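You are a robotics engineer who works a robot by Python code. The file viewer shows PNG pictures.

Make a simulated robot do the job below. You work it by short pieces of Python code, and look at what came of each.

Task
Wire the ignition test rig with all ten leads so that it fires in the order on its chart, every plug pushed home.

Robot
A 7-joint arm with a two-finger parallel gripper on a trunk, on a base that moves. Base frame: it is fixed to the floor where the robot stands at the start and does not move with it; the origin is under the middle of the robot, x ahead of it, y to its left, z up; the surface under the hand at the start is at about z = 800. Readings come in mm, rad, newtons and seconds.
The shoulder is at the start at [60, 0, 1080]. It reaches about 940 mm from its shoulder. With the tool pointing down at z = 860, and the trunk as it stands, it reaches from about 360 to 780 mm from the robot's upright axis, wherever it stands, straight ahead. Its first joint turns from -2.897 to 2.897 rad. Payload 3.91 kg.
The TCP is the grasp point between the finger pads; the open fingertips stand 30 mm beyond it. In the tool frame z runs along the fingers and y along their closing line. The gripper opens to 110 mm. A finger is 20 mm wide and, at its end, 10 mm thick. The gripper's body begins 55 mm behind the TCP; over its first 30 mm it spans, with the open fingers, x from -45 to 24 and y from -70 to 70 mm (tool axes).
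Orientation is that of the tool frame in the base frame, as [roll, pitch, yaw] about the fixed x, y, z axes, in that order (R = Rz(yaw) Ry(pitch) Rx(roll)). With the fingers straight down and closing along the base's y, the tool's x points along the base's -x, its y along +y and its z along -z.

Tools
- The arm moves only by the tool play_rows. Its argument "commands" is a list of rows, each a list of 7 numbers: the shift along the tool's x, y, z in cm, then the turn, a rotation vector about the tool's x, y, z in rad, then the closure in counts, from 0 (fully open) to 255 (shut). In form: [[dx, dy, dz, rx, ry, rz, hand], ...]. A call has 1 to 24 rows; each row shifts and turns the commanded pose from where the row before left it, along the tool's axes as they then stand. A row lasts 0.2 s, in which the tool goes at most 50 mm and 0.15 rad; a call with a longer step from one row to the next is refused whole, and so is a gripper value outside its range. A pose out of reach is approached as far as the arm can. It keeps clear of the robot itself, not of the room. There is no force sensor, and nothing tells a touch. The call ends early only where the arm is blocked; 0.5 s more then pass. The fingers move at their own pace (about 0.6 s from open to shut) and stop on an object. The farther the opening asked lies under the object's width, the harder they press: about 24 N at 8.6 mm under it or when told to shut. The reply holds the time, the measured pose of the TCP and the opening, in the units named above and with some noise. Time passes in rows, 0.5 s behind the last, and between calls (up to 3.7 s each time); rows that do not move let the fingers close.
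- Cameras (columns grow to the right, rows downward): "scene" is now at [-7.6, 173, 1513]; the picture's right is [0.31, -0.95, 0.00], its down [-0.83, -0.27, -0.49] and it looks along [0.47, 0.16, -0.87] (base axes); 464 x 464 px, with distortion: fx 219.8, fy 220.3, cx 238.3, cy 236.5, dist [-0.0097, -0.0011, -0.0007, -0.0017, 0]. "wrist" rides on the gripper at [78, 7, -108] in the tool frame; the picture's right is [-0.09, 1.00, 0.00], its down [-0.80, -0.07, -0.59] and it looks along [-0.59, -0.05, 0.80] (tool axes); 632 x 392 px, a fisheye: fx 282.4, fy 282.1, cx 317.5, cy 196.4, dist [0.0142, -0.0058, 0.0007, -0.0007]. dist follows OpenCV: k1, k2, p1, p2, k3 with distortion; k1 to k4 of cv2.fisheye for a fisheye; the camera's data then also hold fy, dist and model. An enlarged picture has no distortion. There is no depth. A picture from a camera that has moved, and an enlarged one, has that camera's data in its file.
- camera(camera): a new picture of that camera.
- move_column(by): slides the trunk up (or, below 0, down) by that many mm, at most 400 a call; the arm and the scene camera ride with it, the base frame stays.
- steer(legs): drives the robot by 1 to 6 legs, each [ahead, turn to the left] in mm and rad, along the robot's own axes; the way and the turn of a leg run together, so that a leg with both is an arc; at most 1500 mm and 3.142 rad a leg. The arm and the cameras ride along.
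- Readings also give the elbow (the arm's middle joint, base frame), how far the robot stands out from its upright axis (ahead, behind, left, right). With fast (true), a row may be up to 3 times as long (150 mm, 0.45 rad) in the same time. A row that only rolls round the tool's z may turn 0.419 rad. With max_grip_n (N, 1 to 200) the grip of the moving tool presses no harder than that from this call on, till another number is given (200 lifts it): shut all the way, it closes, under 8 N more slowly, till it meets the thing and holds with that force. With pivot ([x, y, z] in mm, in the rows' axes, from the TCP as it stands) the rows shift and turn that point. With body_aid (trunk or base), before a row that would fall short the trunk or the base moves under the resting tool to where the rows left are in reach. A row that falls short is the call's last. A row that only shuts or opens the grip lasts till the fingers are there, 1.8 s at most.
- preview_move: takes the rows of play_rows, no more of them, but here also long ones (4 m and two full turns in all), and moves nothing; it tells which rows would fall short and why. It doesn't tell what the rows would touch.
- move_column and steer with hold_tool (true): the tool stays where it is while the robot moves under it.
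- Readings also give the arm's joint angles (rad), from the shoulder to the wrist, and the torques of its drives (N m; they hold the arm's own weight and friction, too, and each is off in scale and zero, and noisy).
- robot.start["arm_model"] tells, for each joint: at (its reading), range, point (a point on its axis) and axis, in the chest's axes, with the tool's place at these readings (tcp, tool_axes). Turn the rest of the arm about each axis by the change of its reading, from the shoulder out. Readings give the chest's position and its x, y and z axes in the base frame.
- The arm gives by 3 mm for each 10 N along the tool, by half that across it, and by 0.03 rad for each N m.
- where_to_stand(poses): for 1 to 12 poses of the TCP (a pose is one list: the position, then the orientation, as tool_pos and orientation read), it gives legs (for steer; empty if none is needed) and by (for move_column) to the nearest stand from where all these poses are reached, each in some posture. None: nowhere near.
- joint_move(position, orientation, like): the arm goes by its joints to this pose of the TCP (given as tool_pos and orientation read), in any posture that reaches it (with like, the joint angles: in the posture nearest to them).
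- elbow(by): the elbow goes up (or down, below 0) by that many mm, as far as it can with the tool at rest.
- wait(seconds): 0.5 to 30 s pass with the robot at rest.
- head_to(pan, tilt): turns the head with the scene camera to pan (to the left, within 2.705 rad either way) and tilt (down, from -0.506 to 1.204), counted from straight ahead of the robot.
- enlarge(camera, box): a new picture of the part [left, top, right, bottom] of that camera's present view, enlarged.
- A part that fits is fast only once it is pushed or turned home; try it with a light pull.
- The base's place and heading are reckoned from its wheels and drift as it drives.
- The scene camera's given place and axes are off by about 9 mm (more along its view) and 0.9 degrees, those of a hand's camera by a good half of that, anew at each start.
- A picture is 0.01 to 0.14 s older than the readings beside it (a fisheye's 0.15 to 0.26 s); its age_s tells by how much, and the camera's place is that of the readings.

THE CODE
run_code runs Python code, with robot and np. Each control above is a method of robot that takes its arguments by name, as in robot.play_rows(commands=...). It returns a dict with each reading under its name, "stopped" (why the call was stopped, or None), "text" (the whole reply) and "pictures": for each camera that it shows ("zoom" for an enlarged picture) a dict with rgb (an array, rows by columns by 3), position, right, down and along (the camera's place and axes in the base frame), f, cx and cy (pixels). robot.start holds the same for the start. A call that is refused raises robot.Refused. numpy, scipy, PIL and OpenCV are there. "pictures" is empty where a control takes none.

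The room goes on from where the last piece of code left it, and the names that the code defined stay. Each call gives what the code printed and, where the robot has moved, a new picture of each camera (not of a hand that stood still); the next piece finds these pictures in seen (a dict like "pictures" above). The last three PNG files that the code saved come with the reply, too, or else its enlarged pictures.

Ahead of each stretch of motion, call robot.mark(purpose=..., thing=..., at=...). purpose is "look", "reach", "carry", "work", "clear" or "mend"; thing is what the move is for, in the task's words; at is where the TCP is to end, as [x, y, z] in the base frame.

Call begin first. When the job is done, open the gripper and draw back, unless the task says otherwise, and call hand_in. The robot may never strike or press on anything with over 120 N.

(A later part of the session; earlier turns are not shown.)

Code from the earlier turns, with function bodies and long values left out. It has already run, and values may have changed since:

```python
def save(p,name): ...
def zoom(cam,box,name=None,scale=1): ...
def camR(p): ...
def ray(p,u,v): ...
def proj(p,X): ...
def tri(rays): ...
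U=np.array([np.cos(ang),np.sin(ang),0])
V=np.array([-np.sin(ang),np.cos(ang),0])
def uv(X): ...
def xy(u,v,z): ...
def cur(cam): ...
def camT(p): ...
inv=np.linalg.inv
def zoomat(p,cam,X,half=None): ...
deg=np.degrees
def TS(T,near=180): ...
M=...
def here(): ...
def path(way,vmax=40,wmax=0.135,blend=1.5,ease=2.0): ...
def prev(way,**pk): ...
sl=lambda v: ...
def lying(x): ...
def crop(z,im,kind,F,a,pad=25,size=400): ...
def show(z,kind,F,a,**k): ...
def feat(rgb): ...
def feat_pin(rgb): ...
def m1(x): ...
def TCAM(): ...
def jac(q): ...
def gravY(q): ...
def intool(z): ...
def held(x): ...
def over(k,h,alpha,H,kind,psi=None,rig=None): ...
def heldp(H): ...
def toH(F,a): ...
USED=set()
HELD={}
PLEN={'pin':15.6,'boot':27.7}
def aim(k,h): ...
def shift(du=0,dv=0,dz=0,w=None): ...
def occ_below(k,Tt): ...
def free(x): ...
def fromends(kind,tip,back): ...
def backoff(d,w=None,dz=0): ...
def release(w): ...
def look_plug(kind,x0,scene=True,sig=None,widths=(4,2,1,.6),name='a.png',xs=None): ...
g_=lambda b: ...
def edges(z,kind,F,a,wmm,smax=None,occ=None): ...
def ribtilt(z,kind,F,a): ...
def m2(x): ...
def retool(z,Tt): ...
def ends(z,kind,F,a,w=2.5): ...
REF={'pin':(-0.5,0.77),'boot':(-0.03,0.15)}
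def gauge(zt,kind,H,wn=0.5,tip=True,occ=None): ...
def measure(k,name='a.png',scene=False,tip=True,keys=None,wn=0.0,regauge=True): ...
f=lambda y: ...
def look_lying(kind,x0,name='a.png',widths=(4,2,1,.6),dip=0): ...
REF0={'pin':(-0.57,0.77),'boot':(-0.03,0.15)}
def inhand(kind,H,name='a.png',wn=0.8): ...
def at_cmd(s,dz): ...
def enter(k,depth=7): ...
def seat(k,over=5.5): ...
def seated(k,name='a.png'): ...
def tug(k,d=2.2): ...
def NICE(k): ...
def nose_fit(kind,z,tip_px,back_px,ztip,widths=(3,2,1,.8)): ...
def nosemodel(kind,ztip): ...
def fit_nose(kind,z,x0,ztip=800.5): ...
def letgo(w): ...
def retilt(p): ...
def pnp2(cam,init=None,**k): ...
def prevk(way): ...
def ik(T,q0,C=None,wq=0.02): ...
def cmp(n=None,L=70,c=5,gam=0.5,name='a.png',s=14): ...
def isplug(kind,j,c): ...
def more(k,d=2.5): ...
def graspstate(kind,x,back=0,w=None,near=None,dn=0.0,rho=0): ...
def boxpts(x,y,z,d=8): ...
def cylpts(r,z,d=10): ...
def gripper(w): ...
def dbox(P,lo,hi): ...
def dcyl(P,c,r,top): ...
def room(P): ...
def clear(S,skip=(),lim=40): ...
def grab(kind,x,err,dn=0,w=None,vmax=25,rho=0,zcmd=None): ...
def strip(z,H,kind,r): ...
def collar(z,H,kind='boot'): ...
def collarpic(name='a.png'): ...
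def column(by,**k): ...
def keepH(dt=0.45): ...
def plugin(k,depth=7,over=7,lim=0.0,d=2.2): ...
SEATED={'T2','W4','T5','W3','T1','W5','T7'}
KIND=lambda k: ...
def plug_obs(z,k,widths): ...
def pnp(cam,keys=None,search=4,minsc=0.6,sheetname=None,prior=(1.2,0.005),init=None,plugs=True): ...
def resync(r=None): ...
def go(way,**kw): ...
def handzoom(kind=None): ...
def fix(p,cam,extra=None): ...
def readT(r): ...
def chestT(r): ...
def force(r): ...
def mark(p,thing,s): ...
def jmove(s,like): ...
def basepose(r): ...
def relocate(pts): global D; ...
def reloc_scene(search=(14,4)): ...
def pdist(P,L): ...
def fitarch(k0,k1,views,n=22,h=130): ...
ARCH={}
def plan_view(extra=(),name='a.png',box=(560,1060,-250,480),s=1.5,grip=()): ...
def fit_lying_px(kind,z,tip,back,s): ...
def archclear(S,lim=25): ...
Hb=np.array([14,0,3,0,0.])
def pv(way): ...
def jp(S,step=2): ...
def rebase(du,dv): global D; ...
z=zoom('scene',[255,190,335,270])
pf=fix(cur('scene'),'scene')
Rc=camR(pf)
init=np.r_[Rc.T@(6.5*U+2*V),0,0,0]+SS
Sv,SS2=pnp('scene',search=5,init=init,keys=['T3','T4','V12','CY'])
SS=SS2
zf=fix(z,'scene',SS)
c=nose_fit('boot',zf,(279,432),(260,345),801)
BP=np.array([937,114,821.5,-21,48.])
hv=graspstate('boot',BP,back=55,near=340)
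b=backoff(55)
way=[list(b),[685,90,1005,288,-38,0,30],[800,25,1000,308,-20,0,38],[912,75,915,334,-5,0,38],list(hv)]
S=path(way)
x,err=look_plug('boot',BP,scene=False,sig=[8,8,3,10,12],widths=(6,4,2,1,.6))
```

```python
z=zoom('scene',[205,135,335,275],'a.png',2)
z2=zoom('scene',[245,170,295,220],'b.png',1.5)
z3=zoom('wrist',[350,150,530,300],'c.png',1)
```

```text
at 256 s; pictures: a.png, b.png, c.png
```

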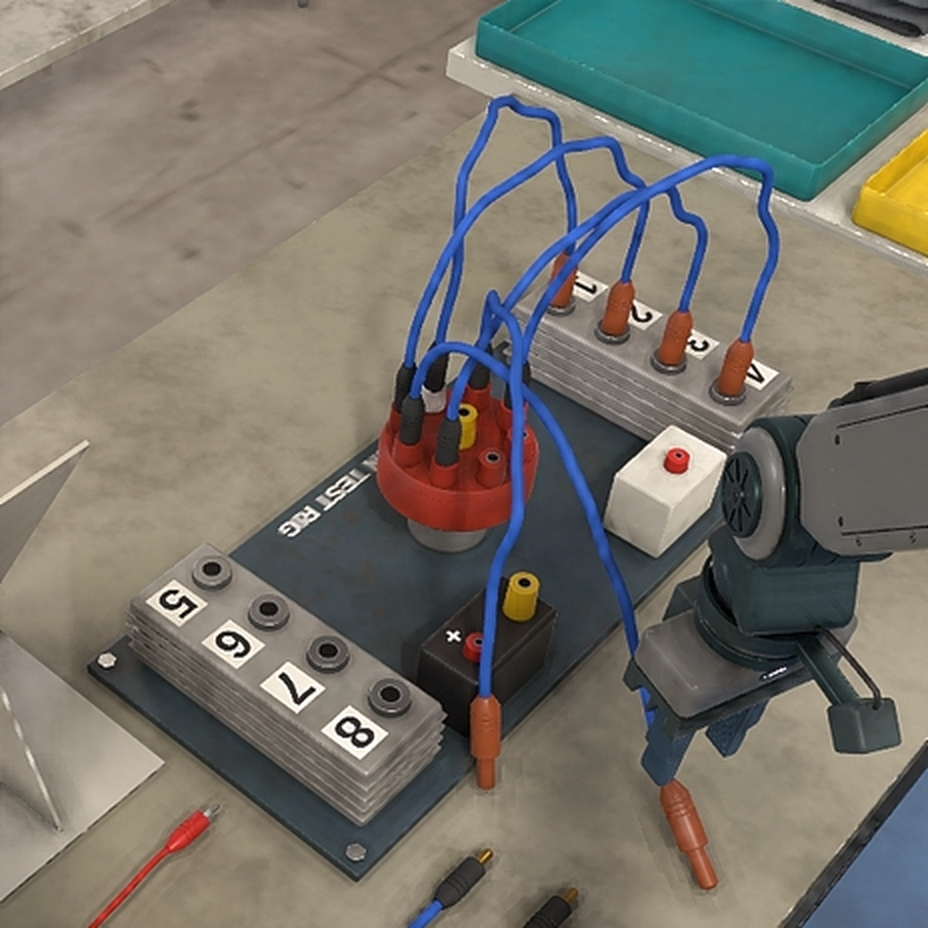

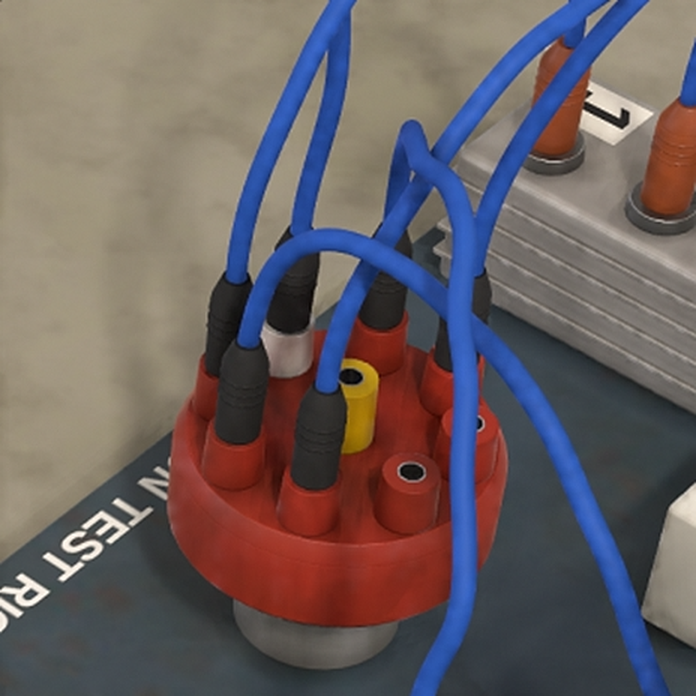

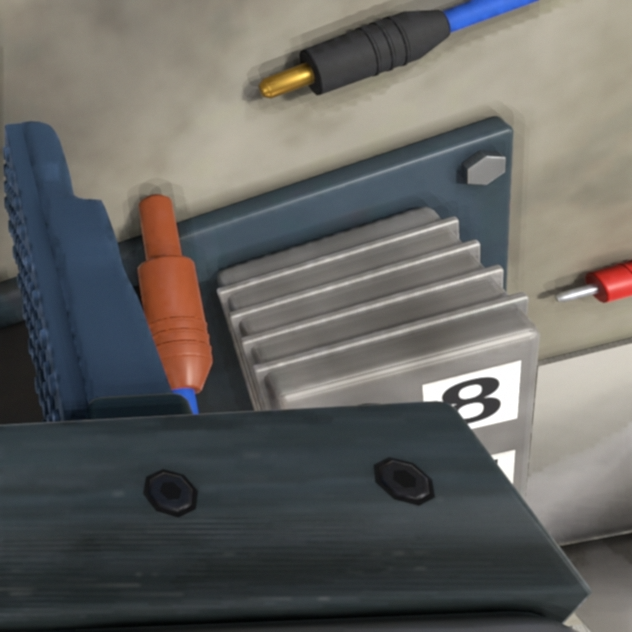

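```python
USED.discard('W5');SEATED.discard('W5');ARCH_B=ARCH.pop(('T1','W5'));BPF=x.copy()
pf=fix(cur('scene'),'scene')
Sv,SS=pnp('scene',search=4,init=SS,keys=['T3','T4','TC','V12','CY','W5','W6','W7','W8'])
Wv=fix(cur('wrist'),'wrist')
zs=fix(z,'scene',SS);zw=fix(z3,'wrist')
tip=tri([(zs,487/2,785/2),(zw,157,200)]) if False else None
o1,d1=ray(zs,487/2,785/2);o2,d2=ray(zw,157,202)
def mid(o1,d1,o2,d2):
    t=np.linalg.lstsq(np.c_[d1,-d2],o2-o1,rcond=None)[0];a,b=o1+t[0]*d1,o2+t[1]*d2;return (a+b)/2,np.linalg.norm(a-b)
tp,e1=mid(o1,d1,o2,d2);bk,e2=mid(*ray(zs,486/2,698/2),*ray(zw,183,390));print(uv(tp),e1,uv(bk),e2,np.linalg.norm(tp-bk))
x0=fromends('boot',tp,bk);print(x0)
zs2=fix(zoomat(Sv,'scene',(tp+bk)/2,25),'scene',SS)
BPB=fit_nose('boot',zs2,x0,801);save(np.hstack([show(zs2,'boot',*free(BPB),pad=60),show(zw,'boot',*free(BPB),pad=60)]),'a.png')
```

```text
pnp scene ['T4', 'TC', 'V12', 'CY', 'W5', 'W6', 'W7', 'W8'] med 0.10 max 0.26 slack [ 6.33  2.35 -2.82] [-0.   -0.25  0.06]
[827.08  67.15 805.73] 2.965478245420505 [806.67  80.41 870.14] 3.88996522689016 68.85537457663955
[818.89  72.47 831.58 -33.    69.3 ]
plug [817.91  73.56 826.59 -33.71  67.82] (267, 0.06816853411144619, 0.7340823970037453)
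at 256 s; pictures: a.png
```

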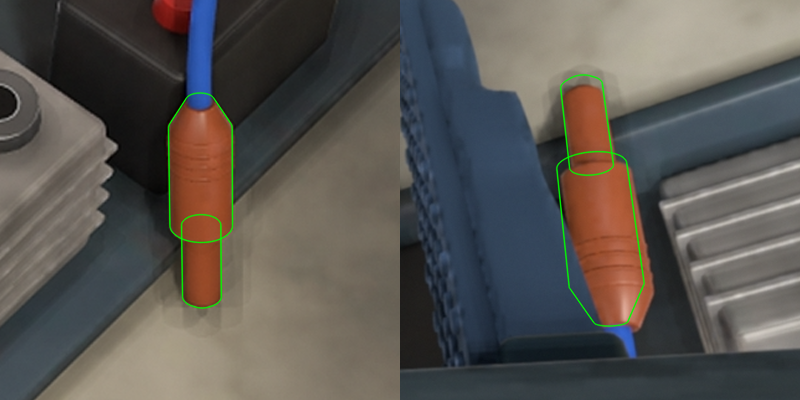

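```python
BPB[3]%=360
for rho in(-20,-10,0,10,20):
    g=graspstate('boot',BPB,near=330,dn=-2,rho=rho,w=30);print(rho,g);clear([g,graspstate('boot',BPB,back=25,near=330,dn=-2,rho=rho,w=30)],lim=25)
for al in(130,140,150,160,170):
    o=over('W5',37,al,Hb,'boot');print(al);clear([np.r_[o,18],np.r_[o,28]-[0,0,37,0,0,0,0]],lim=60)
# bank corner as seen now
for P in[(792,60,871),(792,60,812),(805,85,869),(805,85,812)]: print(P,proj(zw,xy(*P)),proj(zs,xy(*P))*2)
```

```text
-20 [811.69  76.89 838.85 344.92 -24.04  -7.42  30.  ]
clearances {'fingers-bankR': (5, 0), 'fingers-towers': (19, 0), 'fingers-coil': (2, 0)}
-10 [811.81  77.21 838.81 335.57 -23.13  -3.76  30.  ]
clearances {'fingers-bankR': (1, 0), 'fingers-towers': (21, 0), 'fingers-coil': (5, 0)}
0 [811.98  77.52 838.8  326.29 -22.82   0.    30.  ]
clearances {'fingers-bankR': (1, 0), 'fingers-towers': (23, 0), 'fingers-coil': (8, 0)}
10 [812.19  77.79 838.81 317.02 -23.13   3.76  30.  ]
clearances {'fingers-bankR': (0, 0), 'fingers-towers': (19, 0), 'fingers-coil': (11, 0)}
20 [812.45  78.02 838.85 307.67 -24.04   7.42  30.  ]
clearances {'fingers-bankR': (0, 0), 'fingers-towers': (16, 0), 'fingers-coil': (9, 0)}
130
clearances {'fingers-bankR': (12, 1), 'fingers-towers': (7, 1), 'body-chart': (9, 0), 'wrist-chart': (23, 0), 'body-towers': (57, 1)}
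140
clearances {'fingers-bankR': (12, 1), 'fingers-towers': (7, 1), 'body-chart': (23, 0), 'wrist-chart': (41, 0), 'body-towers': (57, 1), 'camera-bankR': (47, 1)}
150
clearances {'fingers-bankR': (12, 1), 'fingers-towers': (7, 1), 'body-chart': (34, 0), 'wrist-chart': (57, 0), 'body-towers': (57, 1), 'camera-bankR': (27, 1)}
160
clearances {'fingers-bankR': (12, 1), 'fingers-towers': (7, 1), 'body-chart': (46, 0), 'camera-bankR': (22, 1), 'body-towers': (58, 1), 'camera-towers': (39, 1)}
170
clearances {'fingers-bankR': (12, 1), 'fingers-towers': (7, 1), 'body-chart': (58, 0), 'camera-bankR': (22, 1), 'camera-towers': (19, 1), 'body-towers': (58, 1)}
(792, 60, 871) [[261.01 394.86]] [[448.48 700.32]]
(792, 60, 812) [[203.66 267.09]] [[439.22 754.09]]
(805, 85, 869) [[171.19 388.32]] [[488.57 690.47]]
(805, 85, 812) [[130.03 265.69]] [[477.84 742.56]]
at 256 s; pictures: none, as the robot has not moved
```

```python
hv=graspstate('boot',BPB,back=50,near=330,rho=-12,w=30);print(hv)
way=[[905,72,898,338,-10,-2,34],list(hv)]
S=path(way);clear(S,lim=25);archclear(S)
mark('mend','boot of the lead for cylinder 5, pulled out of its socket: pick it up again',graspstate('boot',BPB,near=330,rho=-12))
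r=go(way,vmax=35)
x,err=look_plug('boot',BPB,scene=False,sig=[5,5,3,8,8],widths=(4,2,1,.6))
Wv,xs=pnp2('wrist');Tt=camT(Wv)@inv(TCAM());print(TS(Tt,M['psi'])-here())
```

```text
[833.13  72.24 885.35 337.43 -23.26  -4.5   30.  ]
clearances {}
arches {}
rows 6 cmd [833.13  72.24 885.35 337.43 -23.26  -4.5 ] meas-cmd [-4.53 -1.61 -2.08 -0.    0.27  0.04] w 31.0 q [-0.43  0.94  0.41  1.66 -0.23  0.27 -0.32] chest z 1162.3
plug [815.72  74.09 828.97 327.43  71.79] (293, 0.0365755994033242, 0.9283276450511946) tool-cmd [-4.18 -0.46 -1.87  0.05  0.13  0.06]
pnp wrist ['W5', 'W6', 'W7', 'w4', 'W8', 'V12', 'CP'] med 0.08 max 0.41 slack [-1.92 -1.56 -2.22] [7.99 0.57 2.83]
[-0.39 -0.55 -3.29  0.01  0.58 -0.13]
at 258 s; pictures: scene, wrist, a.png
```

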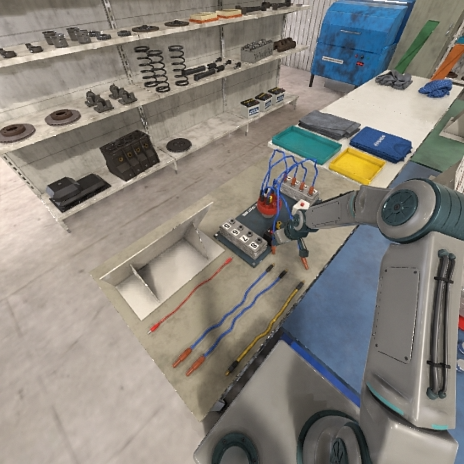

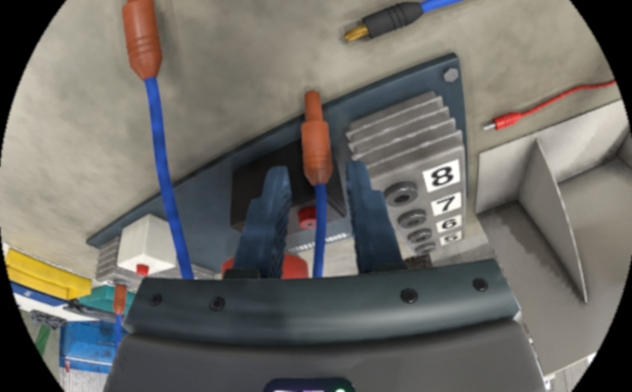

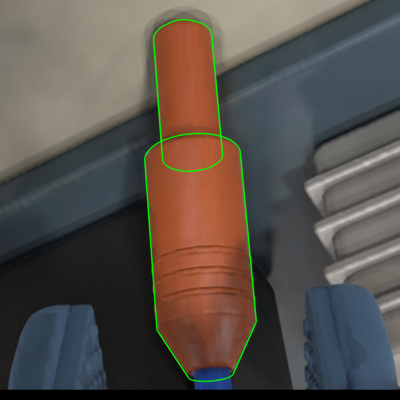

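```python
x0=x.copy();x0[4]=69
x,err=look_plug('boot',x0,scene=False,sig=[5,5,3,3,0.3],widths=(2,1,.6),name='b.png')
g=graspstate('boot',x,dn=-2,rho=-11,w=28);gt=g.copy();gt[:3]+=[3.8,0,-1.4];clear([gt],lim=25)
r=grab('boot',x,err*[.9,.8,1,0,0,0],dn=-2,rho=-11,w=28,vmax=20)
inhand('boot',[14,0,2,0,0],wn=0.6)
```

```text
plug [815.64  74.14 828.6  328.51  69.17] (296, 0.06357649114723637, 0.8243243243243243) tool-cmd [-4.18 -0.46 -1.87  0.05  0.13  0.06]
clearances {'fingers-bankR': (4, 0), 'fingers-towers': (22, 0), 'fingers-coil': (5, 0)}
rows 6 cmd [813.39  77.73 842.86 338.81 -24.53  -3.89] meas-cmd [-1.71 -1.98  0.55  0.1   0.24  0.2 ] w 17.0 q [-0.46  1.05  0.39  1.59 -0.26  0.21 -0.34] chest z 1162.2
F [ 1.22 -1.1   1.  ]
in hand [15.78 -0.11 -0.97 -1.91 -0.18] tip n -1.89 left [-0.  0.] (0.15879424364606892, 0.6824817518248175)
at 260 s; pictures: scene, wrist, b.png, a.png
```

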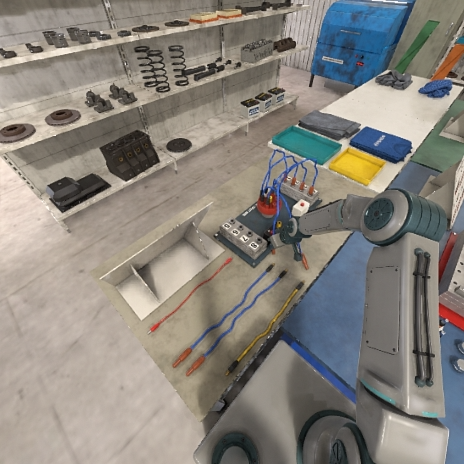

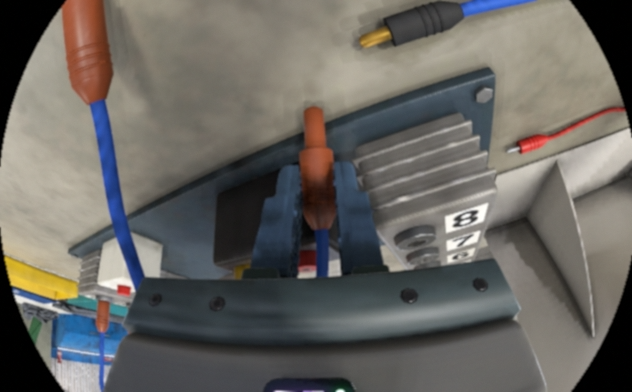

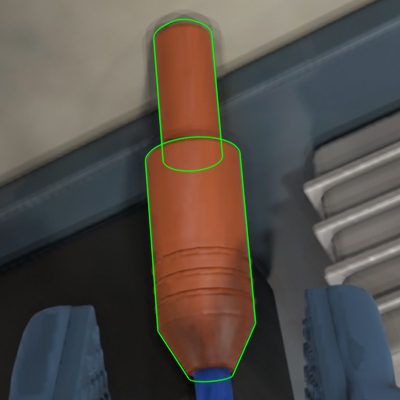

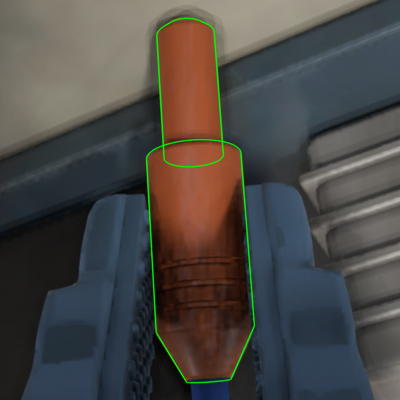

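```python
off=measure('W5',scene=False,regauge=False,name=None)
Fw,aw=HELD['Fw'],HELD['aw'];print('tip',uv(Fw+aw*PLEN['boot']),'dip',deg(np.arcsin(-aw[2])))
Sv,SS=pnp('scene',search=3,init=SS);zs2=fix(zoomat(Sv,'scene',Fw,20),'scene',SS)
save(show(zs2,'boot',Fw,aw,pad=50,size=600),'a.png')
print(REF,REF0)
```

```text
pnp wrist ['W7', 'W8', 'CP'] med 0.01 max 0.01 slack [-1.68 -2.64 -0.57] [-0.36  2.52 -2.06]
tool-cmd [ 0.56 -1.46 -2.79  0.21  0.01  0.09] 
tip-sock [218.82  33.24 -76.75] face-sock [211.19  37.93 -50.61] lean deg [15.82 -9.72] F [ 1.22 -1.1   1.  ]
tip [825.57  69.1  798.83] dip 71.0942268971063
pnp scene ['T4', 'TC', 'W5', 'W6', 'W7', 'W8', 'V12', 'CY'] med 0.10 max 0.31 slack [ 6.49  2.24 -2.88] [-0.07 -0.63  0.18]
{'pin': (-0.5, 0.77), 'boot': (np.float64(0.12443948745727793), 0.15)} {'pin': (-0.57, 0.77), 'boot': (-0.03, 0.15)}
at 260 s; pictures: a.png
```

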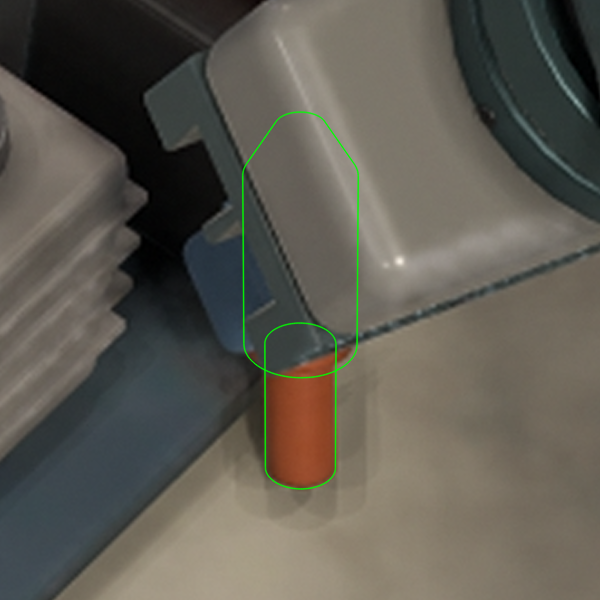

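```python
for al in(138,150,165):
    o=over('W5',PLEN['boot']+9,al,HELD['H'],'boot')
    way=[[816,76,905,338,-27,-3],[795,68,990,334,-36,0],[690,35,995,(o[3]+334)/2,-43,0],[615,33,960,o[3],o[4],0],list(o)]
    S=path(way);S[:,6]=18;print(al,o);clear(S,lim=25);archclear(S);jp(S,2);prev(way)
```

```text
138 [607.04  35.52 928.02 318.   -43.09  -0.18]
clearances {'fingers-bankR': (7, 0), 'fingers-towers': (22, 0), 'fingers-coil': (4, 0), 'body-chart': (18, 10)}
arches {'body-Ff': (8, 0)}
0 [814.  77. 852. 339. -25.] [-0.45  1.03  0.4   1.6  -0.25  0.21 -0.34] 0.0
2 [812.  74. 919. 337. -29.] [-0.44  0.88  0.42  1.7  -0.23  0.18 -0.3 ] 0.0
4 [786.  65. 983. 334. -36.] [-0.53  0.74  0.35  1.78 -0.17  0.07 -0.22] 0.0
6 [720.  45. 993. 328. -41.] [-0.84  0.75  0.11  1.71 -0.03 -0.02 -0.08] 0.0
8 [652.  34. 977. 322. -43.] [-1.15  0.88 -0.17  1.52  0.13  0.01  0.06] 0.0
10 [610.  35. 936. 318. -43.] [-1.27  1.05 -0.31  1.32  0.2   0.07  0.18] 0.0
11 [607.  36. 928. 318. -43.] [-1.27  1.07 -0.31  1.3   0.21  0.07  0.18] 0.0
12 every row is in reach
150 [607.1   35.59 928.02 330.   -43.09  -0.18]
clearances {'fingers-bankR': (7, 0), 'fingers-towers': (22, 0), 'fingers-coil': (4, 0)}
arches {'body-Ff': (8, 0)}
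0 [814.  77. 852. 339. -25.] [-0.45  1.03  0.4   1.6  -0.25  0.21 -0.34] 0.0
2 [812.  75. 918. 337. -29.] [-0.44  0.88  0.42  1.7  -0.23  0.18 -0.3 ] 0.0
4 [787.  66. 983. 334. -36.] [-0.52  0.74  0.37  1.78 -0.18  0.07 -0.23] 0.0
6 [721.  45. 993. 333. -41.] [-0.74  0.76  0.23  1.7  -0.1  -0.01 -0.14] 0.0
8 [652.  34. 977. 331. -43.] [-0.94  0.87  0.08  1.52 -0.02  0.   -0.07] 0.0
10 [610.  35. 936. 330. -43.] [-1.02  1.02  0.02  1.34  0.01  0.03 -0.03] 0.0
11 [607.  36. 928. 330. -43.] [-1.03  1.04  0.01  1.32  0.01  0.03 -0.03] 0.0
12 every row is in reach
165 [607.16  35.69 928.02 345.   -43.09  -0.18]
clearances {'fingers-bankR': (7, 0), 'fingers-towers': (22, 0), 'fingers-coil': (4, 0)}
arches {'body-Ff': (8, 0)}
0 [814.  77. 852. 339. -25.] [-0.45  1.03  0.4   1.6  -0.25  0.21 -0.34] 0.0
2 [812.  75. 918. 337. -29.] [-0.44  0.88  0.42  1.7  -0.23  0.18 -0.3 ] 0.0
4 [787.  66. 982. 335. -36.] [-0.5   0.75  0.39  1.77 -0.18  0.08 -0.24] 0.0
6 [721.  45. 993. 338. -41.] [-0.61  0.79  0.37  1.69 -0.17  0.03 -0.22] 0.0
8 [652.  34. 977. 342. -43.] [-0.69  0.92  0.39  1.49 -0.2   0.06 -0.25] 0.0
10 [610.  35. 936. 345. -43.] [-0.73  1.08  0.41  1.3  -0.22  0.11 -0.28] 0.0
11 [607.  36. 928. 345. -43.] [-0.74  1.1   0.41  1.28 -0.23  0.11 -0.29] 0.0
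12 every row is in reach
at 260 s; pictures: scene, wrist
```

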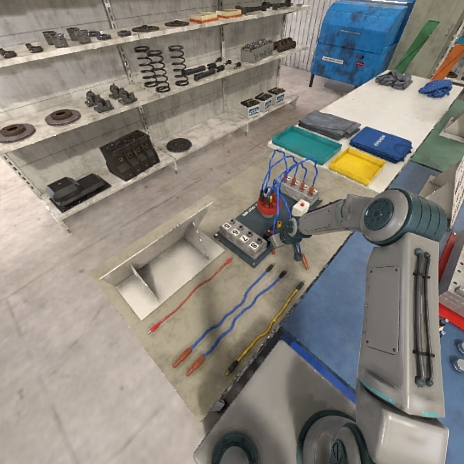

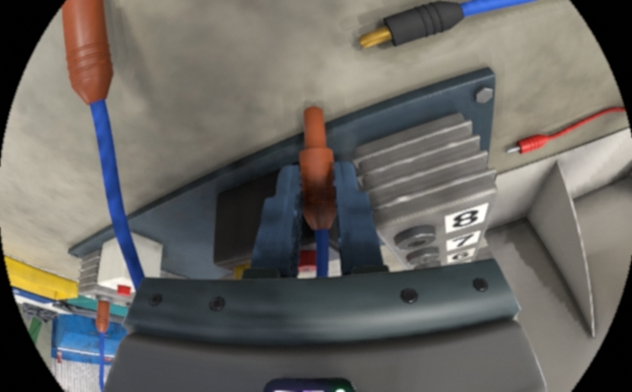

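```python
o=over('W5',PLEN['boot']+11,143,HELD['H'],'boot');o[:3]+=[1,1.5,1.5]
way=[[817,75,905,338,-26,-3],[795,62,990,334,-35,0],[690,32,995,329,-42,0],[617,33,962,o[3],o[4],0],list(o)]
mark('mend','boot of the lead for cylinder 5: carry it back to its socket',o)
r=go(way,vmax=36)
HELD.pop('slack',None)
off=measure('W5',scene=False,wn=0.3);cmp(L=90,c=6,s=11,name='b.png')
```

```text
rows 13 cmd [608.07  37.05 931.52 323.   -43.09  -0.18] meas-cmd [-1.54 -2.3  -2.69  0.15 -0.11  0.38] w 17.0 q [-1.18  1.05 -0.18  1.32  0.1   0.04  0.12] chest z 1162.3
pnp wrist ['t1', 't2', 'T3', 'T4', 't5', 't6', 't7', 'W5', 'W6', 'W7', 'CY', 'CP'] med 0.09 max 0.62 slack [ 1.22  1.9  -1.48] [ 3.87  0.08 -5.14]
in hand [15.85 -0.03 -0.79 -1.65 -0.47] tip n -1.59 left [ 0. -0.] (0.06661925855610323, 0.7911111111111111)
tool-cmd [-1.23 -2.67 -2.02  0.26  0.07  0.46] 
tip-sock [ 0.29 -1.06 10.43] face-sock [-0.05 -1.25 38.06] lean deg [0.7 0.4] F [-0.98  0.92 -0.78]
at 263 s; pictures: scene, wrist, a.png, b.png
```

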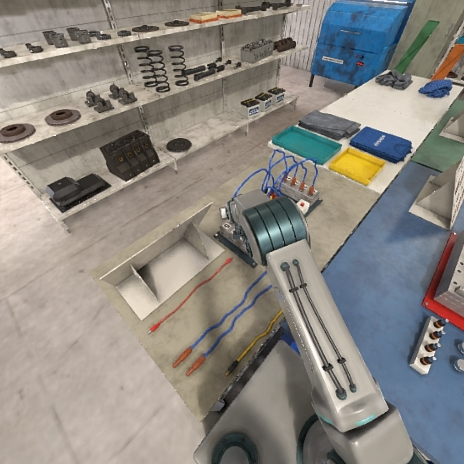

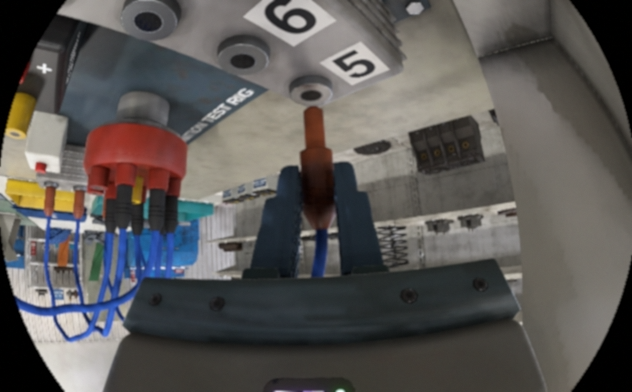

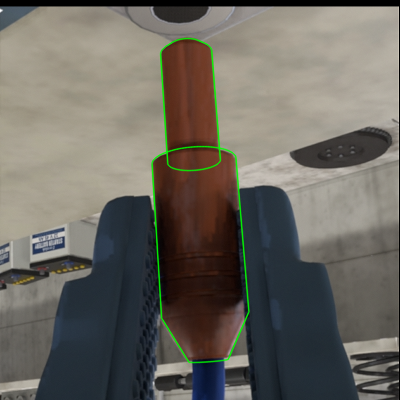

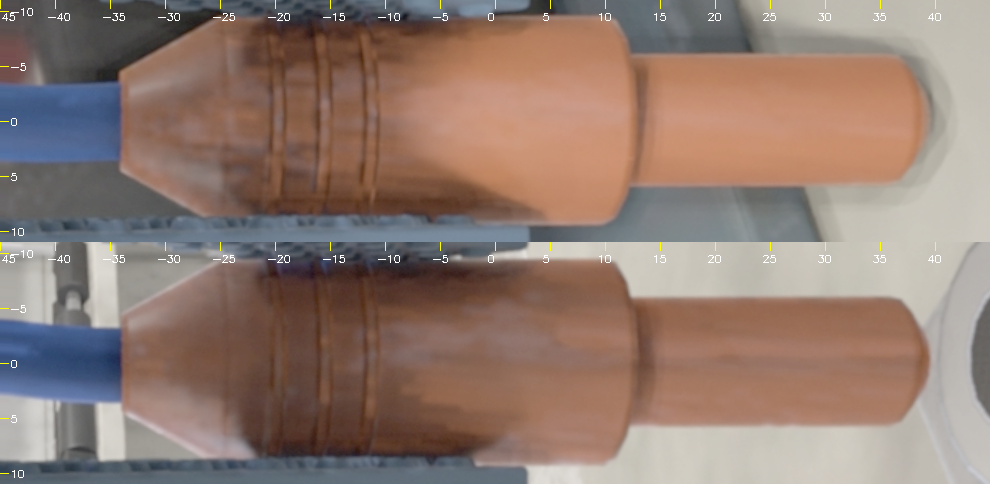

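```python
if enter('W5',9):
    print('gap',seat('W5',10.5))
else: print('did not enter');measure('W5',regauge=False)
```

```text
rows 6 cmd [608.31  38.42 912.1  323.   -43.41  -0.93] meas-cmd [-2.54 -1.44  0.1   0.23  0.03 -0.05] w 17.0 q [-1.15  1.08 -0.15  1.31  0.1   0.    0.11] chest z 1162.3
pnp wrist ['t1', 't2', 't5', 't6', 't7', 'W6', 'W7'] med 0.14 max 0.41 slack [ 0.11  0.61 -0.67] [ 3.53  3.37 -2.47]
tool-cmd [-0.53 -2.81 -1.53  0.37  0.09  0.  ] 
tip-sock [ 0.51 -0.43 -8.51] face-sock [ 0.63 -0.24 19.13] lean deg [-0.25 -0.38] F [ 1.36 -1.07  3.01]
rows 7 cmd [608.31  38.42 882.96 323.   -43.41  -0.93] meas-cmd [-1.43 -3.07 11.09  0.4  -1.23  0.05] w 17.0 q [-1.15  1.12 -0.15  1.3   0.1  -0.04  0.12] chest z 1163.8
slip -0.08
pnp wrist ['t2', 't5', 't6', 't7', 'W6', 'W7'] med 0.07 max 0.43 slack [ 0.32 -1.26 -0.74] [ 6.9   5.17 -2.11]
tool-cmd [-0.13 -3.39  8.82  0.46 -0.94  0.08] 
tip-sock [  0.31  -0.49 -27.2 ] face-sock [ 0.81 -0.64  0.43] lean deg [-1.03  0.29] F [ 7.47 -5.17 22.06]
gap 0.4283864254217633
at 266 s; pictures: scene, wrist, a.png
```

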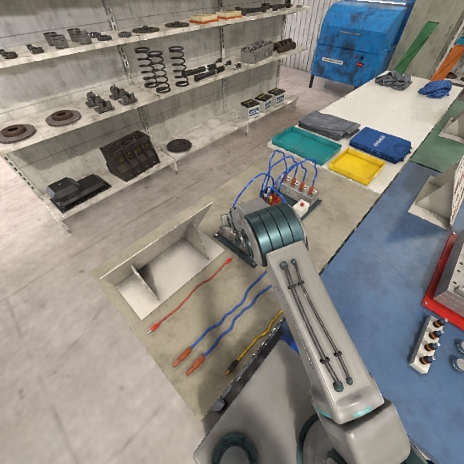

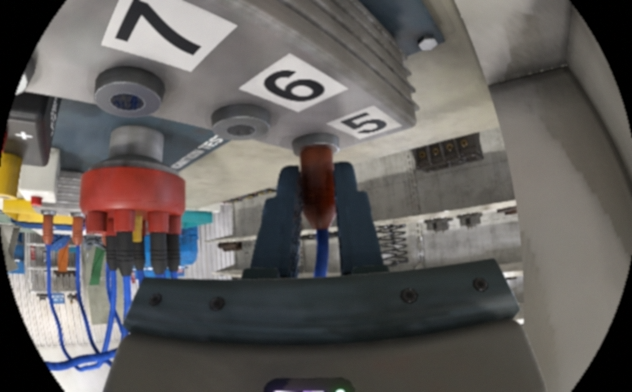

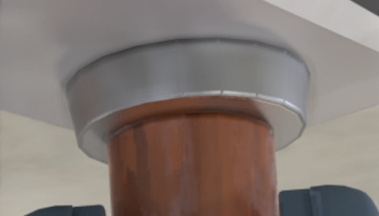

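```python
print('gap',more('W5',3.0))
```

```text
rows 1 cmd [608.31  38.42 879.96 323.   -43.41  -0.93] meas-cmd [-1.38 -3.02 13.88  0.25 -1.46 -0.03] w 17.2 q [-1.15  1.12 -0.15  1.31  0.1  -0.05  0.12] chest z 1163.8
slip -0.02
pnp wrist ['t2', 't5', 't6', 't7', 'W6', 'W7'] med 0.09 max 0.41 slack [-0.56 -1.21 -0.72] [ 8.79  1.14 -4.03]
tool-cmd [-0.13 -3.4  11.72  0.39 -1.13  0.14] 
tip-sock [  0.22  -0.38 -27.27] face-sock [ 0.78 -0.6   0.35] lean deg [-1.15  0.46] F [ 2.97 -3.86 23.97]
gap 0.3538401160542435
at 267 s; pictures: scene, wrist, a.png
```

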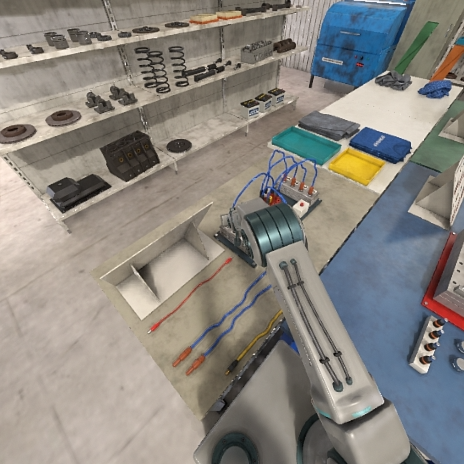

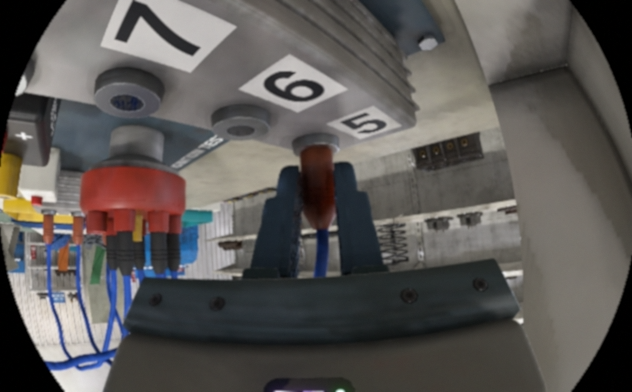

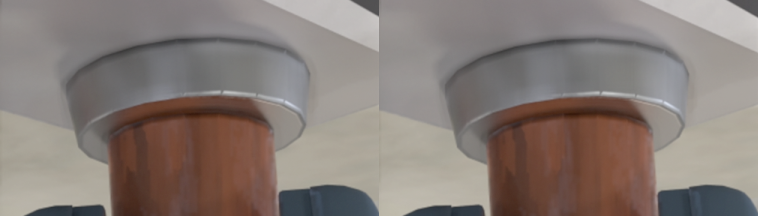

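```python
print('gap after pull',tug('W5',3.5))
zz=zoom('wrist',[296,128,340,160]);save((255*(zz['rgb']/255.)**0.6).astype(np.uint8),'b.png')
```

```text
rows 2 cmd [608.31  38.42 897.2  323.   -43.41  -0.93] meas-cmd [-1.53 -3.06 -3.24  0.3  -0.14  0.12] w 17.3 q [-1.15  1.11 -0.15  1.31  0.1  -0.02  0.12] chest z 1162.4
slip -0.14
pnp wrist ['t2', 't5', 't6', 't7', 'W6', 'W7'] med 0.07 max 0.43 slack [-0.74 -4.49 -0.55] [-10.88   6.11  -1.25]
tool-cmd [-0.31 -3.26 -5.62  0.41 -0.77  0.14] 
tip-sock [  0.27  -0.4  -27.24] face-sock [ 0.68 -0.52  0.39] lean deg [-0.86  0.24] F [ 1.33 -1.52 -0.9 ]
gap after pull 0.38751088100252673
at 267 s; pictures: scene, wrist, a.png, b.png
```

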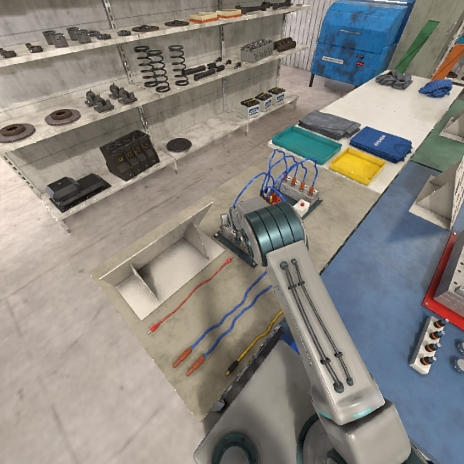

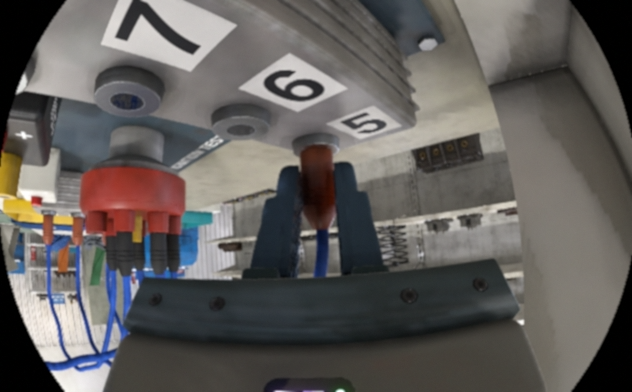

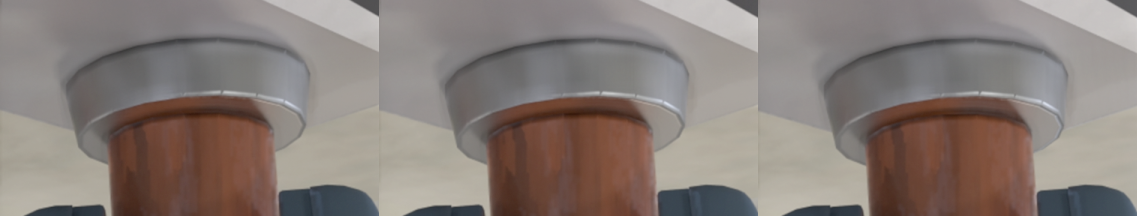

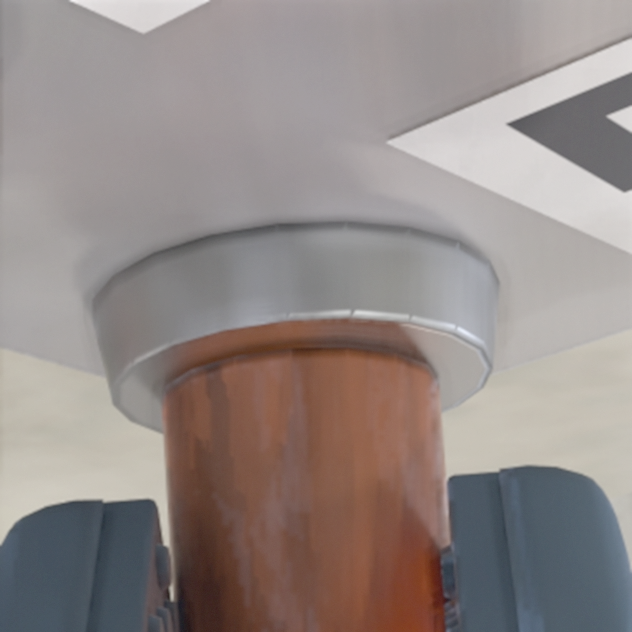

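```python
SEATED.add('W5');ARCH[('T1','W5')]=ARCH_B
mark('clear','boot in socket 5',backoff(55))
letgo(28)
hv=graspstate('boot',BPF,back=60,near=340);print(hv)
way=[list(backoff(60)),[730,-15,985,326,-32,0,34],[860,30,960,334,-10,0,38],[935,85,905,339,5,0,38],list(hv)]
S=path(way);clear(S,lim=25);archclear(S,lim=45)
mark('reach','boot of the lead for cylinder 7',graspstate('boot',BPF,near=340))
r=go(way,vmax=42)
x,err=look_plug('boot',BPF,scene=False,sig=[8,8,3,10,12],widths=(6,4,2,1,.6))
z=zoom('scene',[205,135,335,275],'b.png',2)
```

```text
rows 2 cmd [608.31  38.42 893.7  323.   -43.41  -0.93] meas-cmd [-0.42 -3.82 -1.19  0.28 -0.02  0.2 ] w 28.2 q [-1.15  1.11 -0.15  1.3   0.1  -0.02  0.12] chest z 1162.8
[933.64 116.18 887.71 340.2    8.46   0.    38.  ]
clearances {'fingers-bankR': (22, 0), 'fingers-towers': (18, 0), 'fingers-plugs': (1, 0)}
arches {'fingers-T1': (10, 0), 'body-T1': (36, 0), 'fingers-Ff': (34, 13)}
rows 13 cmd [933.64 116.18 887.71 340.2    8.46   0.  ] meas-cmd [-0.64 -2.08 -1.48  0.01 -0.04 -0.15] w 37.5 q [-0.62  1.    0.07  1.35 -0.17  0.93 -0.45] chest z 1162.8
plug [952.95 110.21 819.53 339.76  36.18] (298, 0.021027471825371364, 0.9463087248322147) tool-cmd [-0.71 -1.11 -0.54 -0.12 -0.06 -0.26]
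at 272 s; pictures: scene, wrist, a.png, b.png
```

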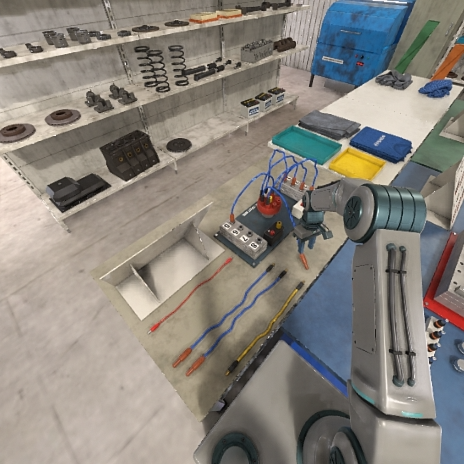

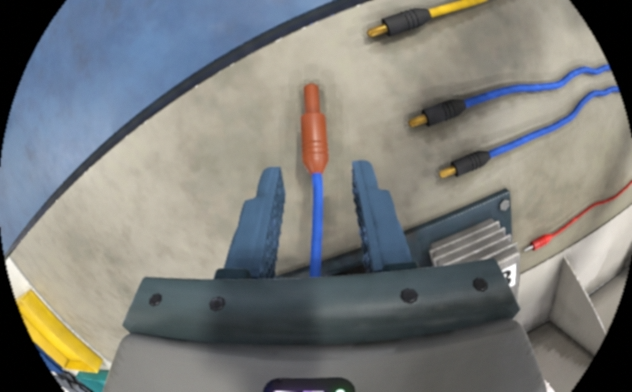

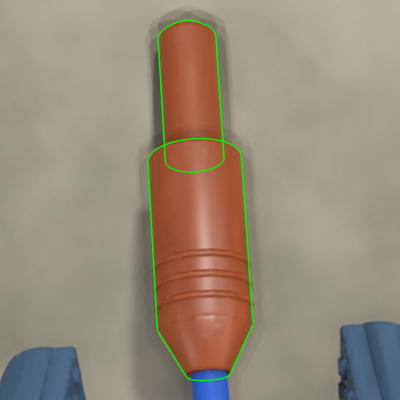

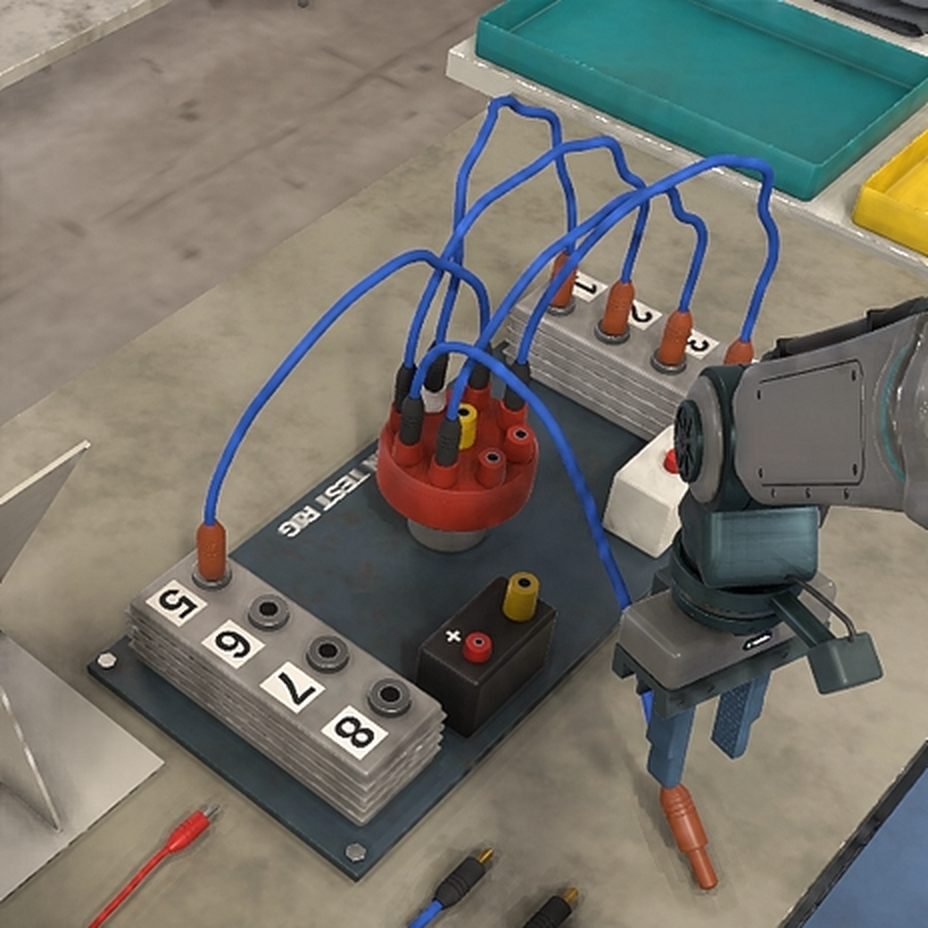

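```python
r=grab('boot',x,err*[.8,.8,1,0,0,0],dn=-3,w=32)
inhand('boot',[14,0,3,0,0],wn=0.6)
print(ribtilt(HELD['zt0'],'boot',*held(HELD['H'])))
o=over('W7',PLEN['boot']+11,130,HELD['H'],'boot');o[:3]+=[1,2,1.5]
way=[[935,112,880,338,0,0],[880,70,965,328,-22,0],[780,35,985,316,-38,0],[720,33,962,o[3],o[4],0],list(o)]
S=path(way);S[:,6]=18;ARCH.pop(('Ff','x'));clear(S,lim=25);archclear(S,lim=45);jp(S,2);prev(way)
```

```text
rows 6 cmd [941.25 115.62 825.91 339.76   8.82   0.  ] meas-cmd [-1.48 -1.18 -1.16 -0.05  0.01 -0.02] w 18.5 q [-0.62  1.11  0.06  1.33 -0.18  0.84 -0.43] chest z 1162.8
F [ 1.25 -0.9   0.61]
in hand [14.72 -0.28  2.97 -0.02 -0.25] tip n 2.95 left [0. 0.] (0.05323538881302519, 0.9150326797385621)
(np.float64(0.0), 0.85)
clearances {}
arches {}
0 [940. 115. 835. 339.   7.] [-0.6   1.08  0.07  1.36 -0.18  0.82 -0.44] 0.0
2 [925. 104. 894. 336.  -4.] [-0.55  0.89  0.13  1.57 -0.12  0.63 -0.43] 0.0
4 [891.  79. 947. 330. -17.] [-0.54  0.72  0.19  1.78 -0.03  0.37 -0.35] 0.0
6 [832.  53. 975. 322. -30.] [-0.74  0.65  0.08  1.88  0.07  0.1  -0.18] 0.0
8 [760.  35. 976. 314. -40.] [-1.12  0.72 -0.2   1.84  0.28 -0.1  -0.04] 0.0
10 [714.  38. 939. 310. -45.] [-1.26  0.89 -0.31  1.72  0.42 -0.18  0.01] 0.0
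11 [710.  40. 930. 310. -45.] [-1.26  0.91 -0.31  1.7   0.43 -0.19  0.02] 0.0
12 every row is in reach
at 273 s; pictures: scene, wrist, a.png
```

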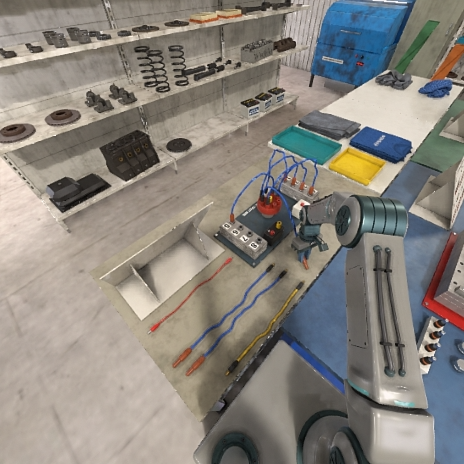

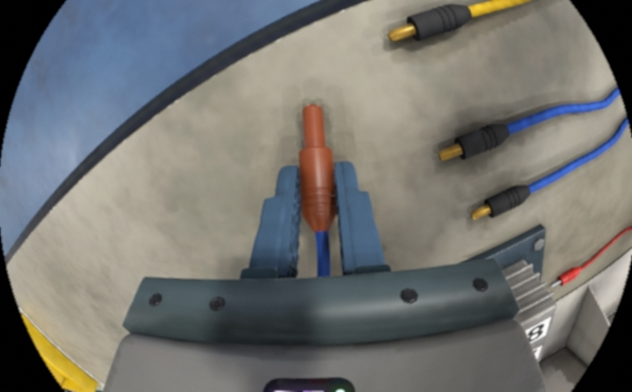

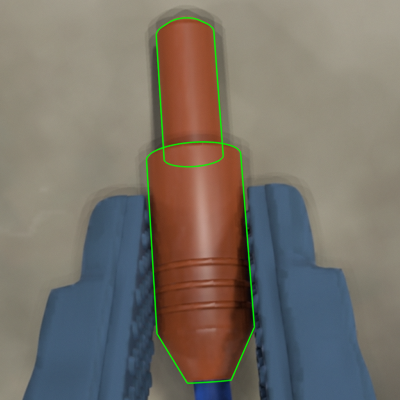

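```python
mark('carry','boot of the lead for cylinder 7 to socket 7',o)
r=go(way,vmax=38)
HELD.pop('slack',None)
off=measure('W7',scene=False,wn=0.3);cmp(L=90,c=6,s=11,name='b.png')
```

```text
rows 13 cmd [710.19  40.   930.43 310.   -44.98  -0.25] meas-cmd [-0.38 -2.69 -1.99  0.18 -0.17  0.11] w 18.4 q [-1.28  0.92 -0.34  1.7   0.35 -0.19  0.11] chest z 1162.9
pnp wrist ['t2', 'T4', 't5', 'w5', 'w2', 'W6', 'w3', 'W7', 'w4', 'W8', 'V12', 'CY', 'CP'] med 0.22 max 0.86 slack [-1.25  0.84 -1.9 ] [ 8.41  1.76 -2.52]
in hand [14.73 -0.24  3.26  0.41 -0.18] tip n 3.46 left [ 0. -0.] (0.05499341218350632, 0.7347670250896058)
tool-cmd [ 1.67 -3.56 -1.83  0.4   0.32  0.13] 
tip-sock [ 3.18 -2.1  10.68] face-sock [ 2.92 -1.84 38.31] lean deg [ 0.53 -0.54] F [-0.32  0.41 -0.6 ]
at 276 s; pictures: scene, wrist, a.png, b.png
```

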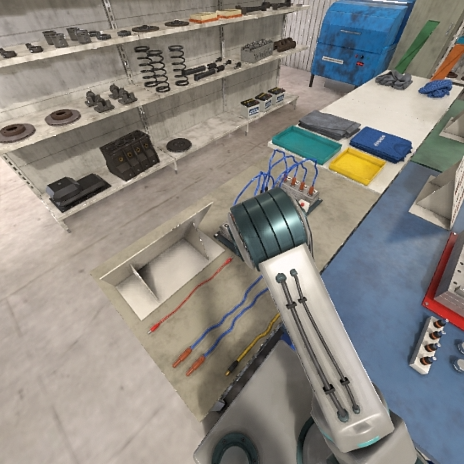

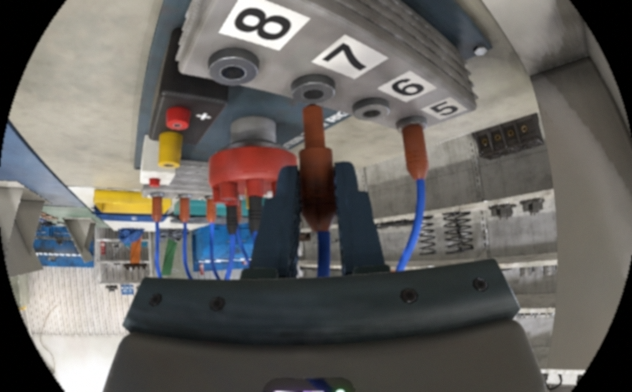

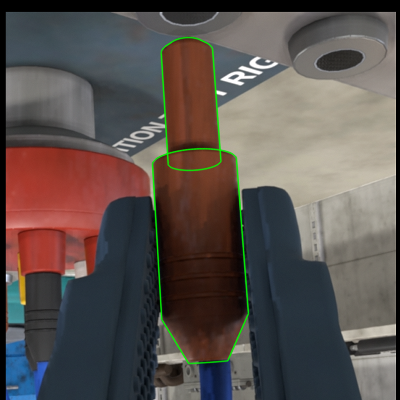

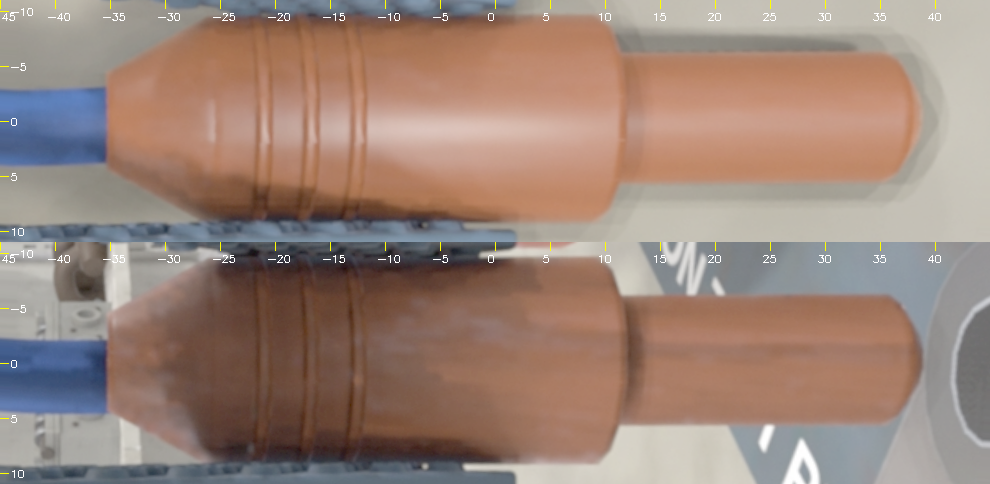

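```python
if enter('W7',9):
    print('gap',seat('W7',10.5))
else: print('did not enter');measure('W7',regauge=False)
```

```text
rows 6 cmd [707.41  41.71 910.8  310.   -45.73  -0.31] meas-cmd [ 1.4  -4.1  -1.41 -0.28  0.47  0.16] w 18.4 q [-1.29  0.97 -0.34  1.68  0.36 -0.21  0.12] chest z 1163.4
pnp wrist ['t2', 'T4', 't5', 'w1', 'w5', 'W6', 'w3', 'w4', 'W8', 'V12', 'CY', 'CP'] med 0.17 max 0.94 slack [-0.35  1.18 -2.18] [ 0.25  1.24 -0.8 ]
tool-cmd [ 1.83 -3.99  0.17 -0.2   0.32  0.22] 
tip-sock [ 0.2  -0.39 -7.  ] face-sock [ 0.17 -0.42 20.63] lean deg [0.07 0.06] F [ 5.04 -1.98  3.58]
rows 7 cmd [707.41  41.71 881.66 310.   -45.73  -0.31] meas-cmd [-1.03 -3.49 10.27 -0.41 -0.74  0.24] w 18.1 q [-1.28  1.02 -0.33  1.67  0.37 -0.26  0.13] chest z 1163.4
slip -0.15
pnp wrist ['t2', 't5', 'w5', 'W6', 'w3', 'w4', 'W8', 'CY', 'CP'] med 0.20 max 0.46 slack [ 0.29 -1.25 -1.41] [ 5.08  0.54 -1.46]
tool-cmd [ 1.68 -3.57  8.59 -0.29 -0.69  0.15] 
tip-sock [ -0.47   0.56 -27.61] face-sock [-0.17  0.18  0.02] lean deg [-0.63  0.79] F [ 7.75 -2.93 22.9 ]
gap 0.01965854219611174
at 279 s; pictures: scene, wrist, a.png
```

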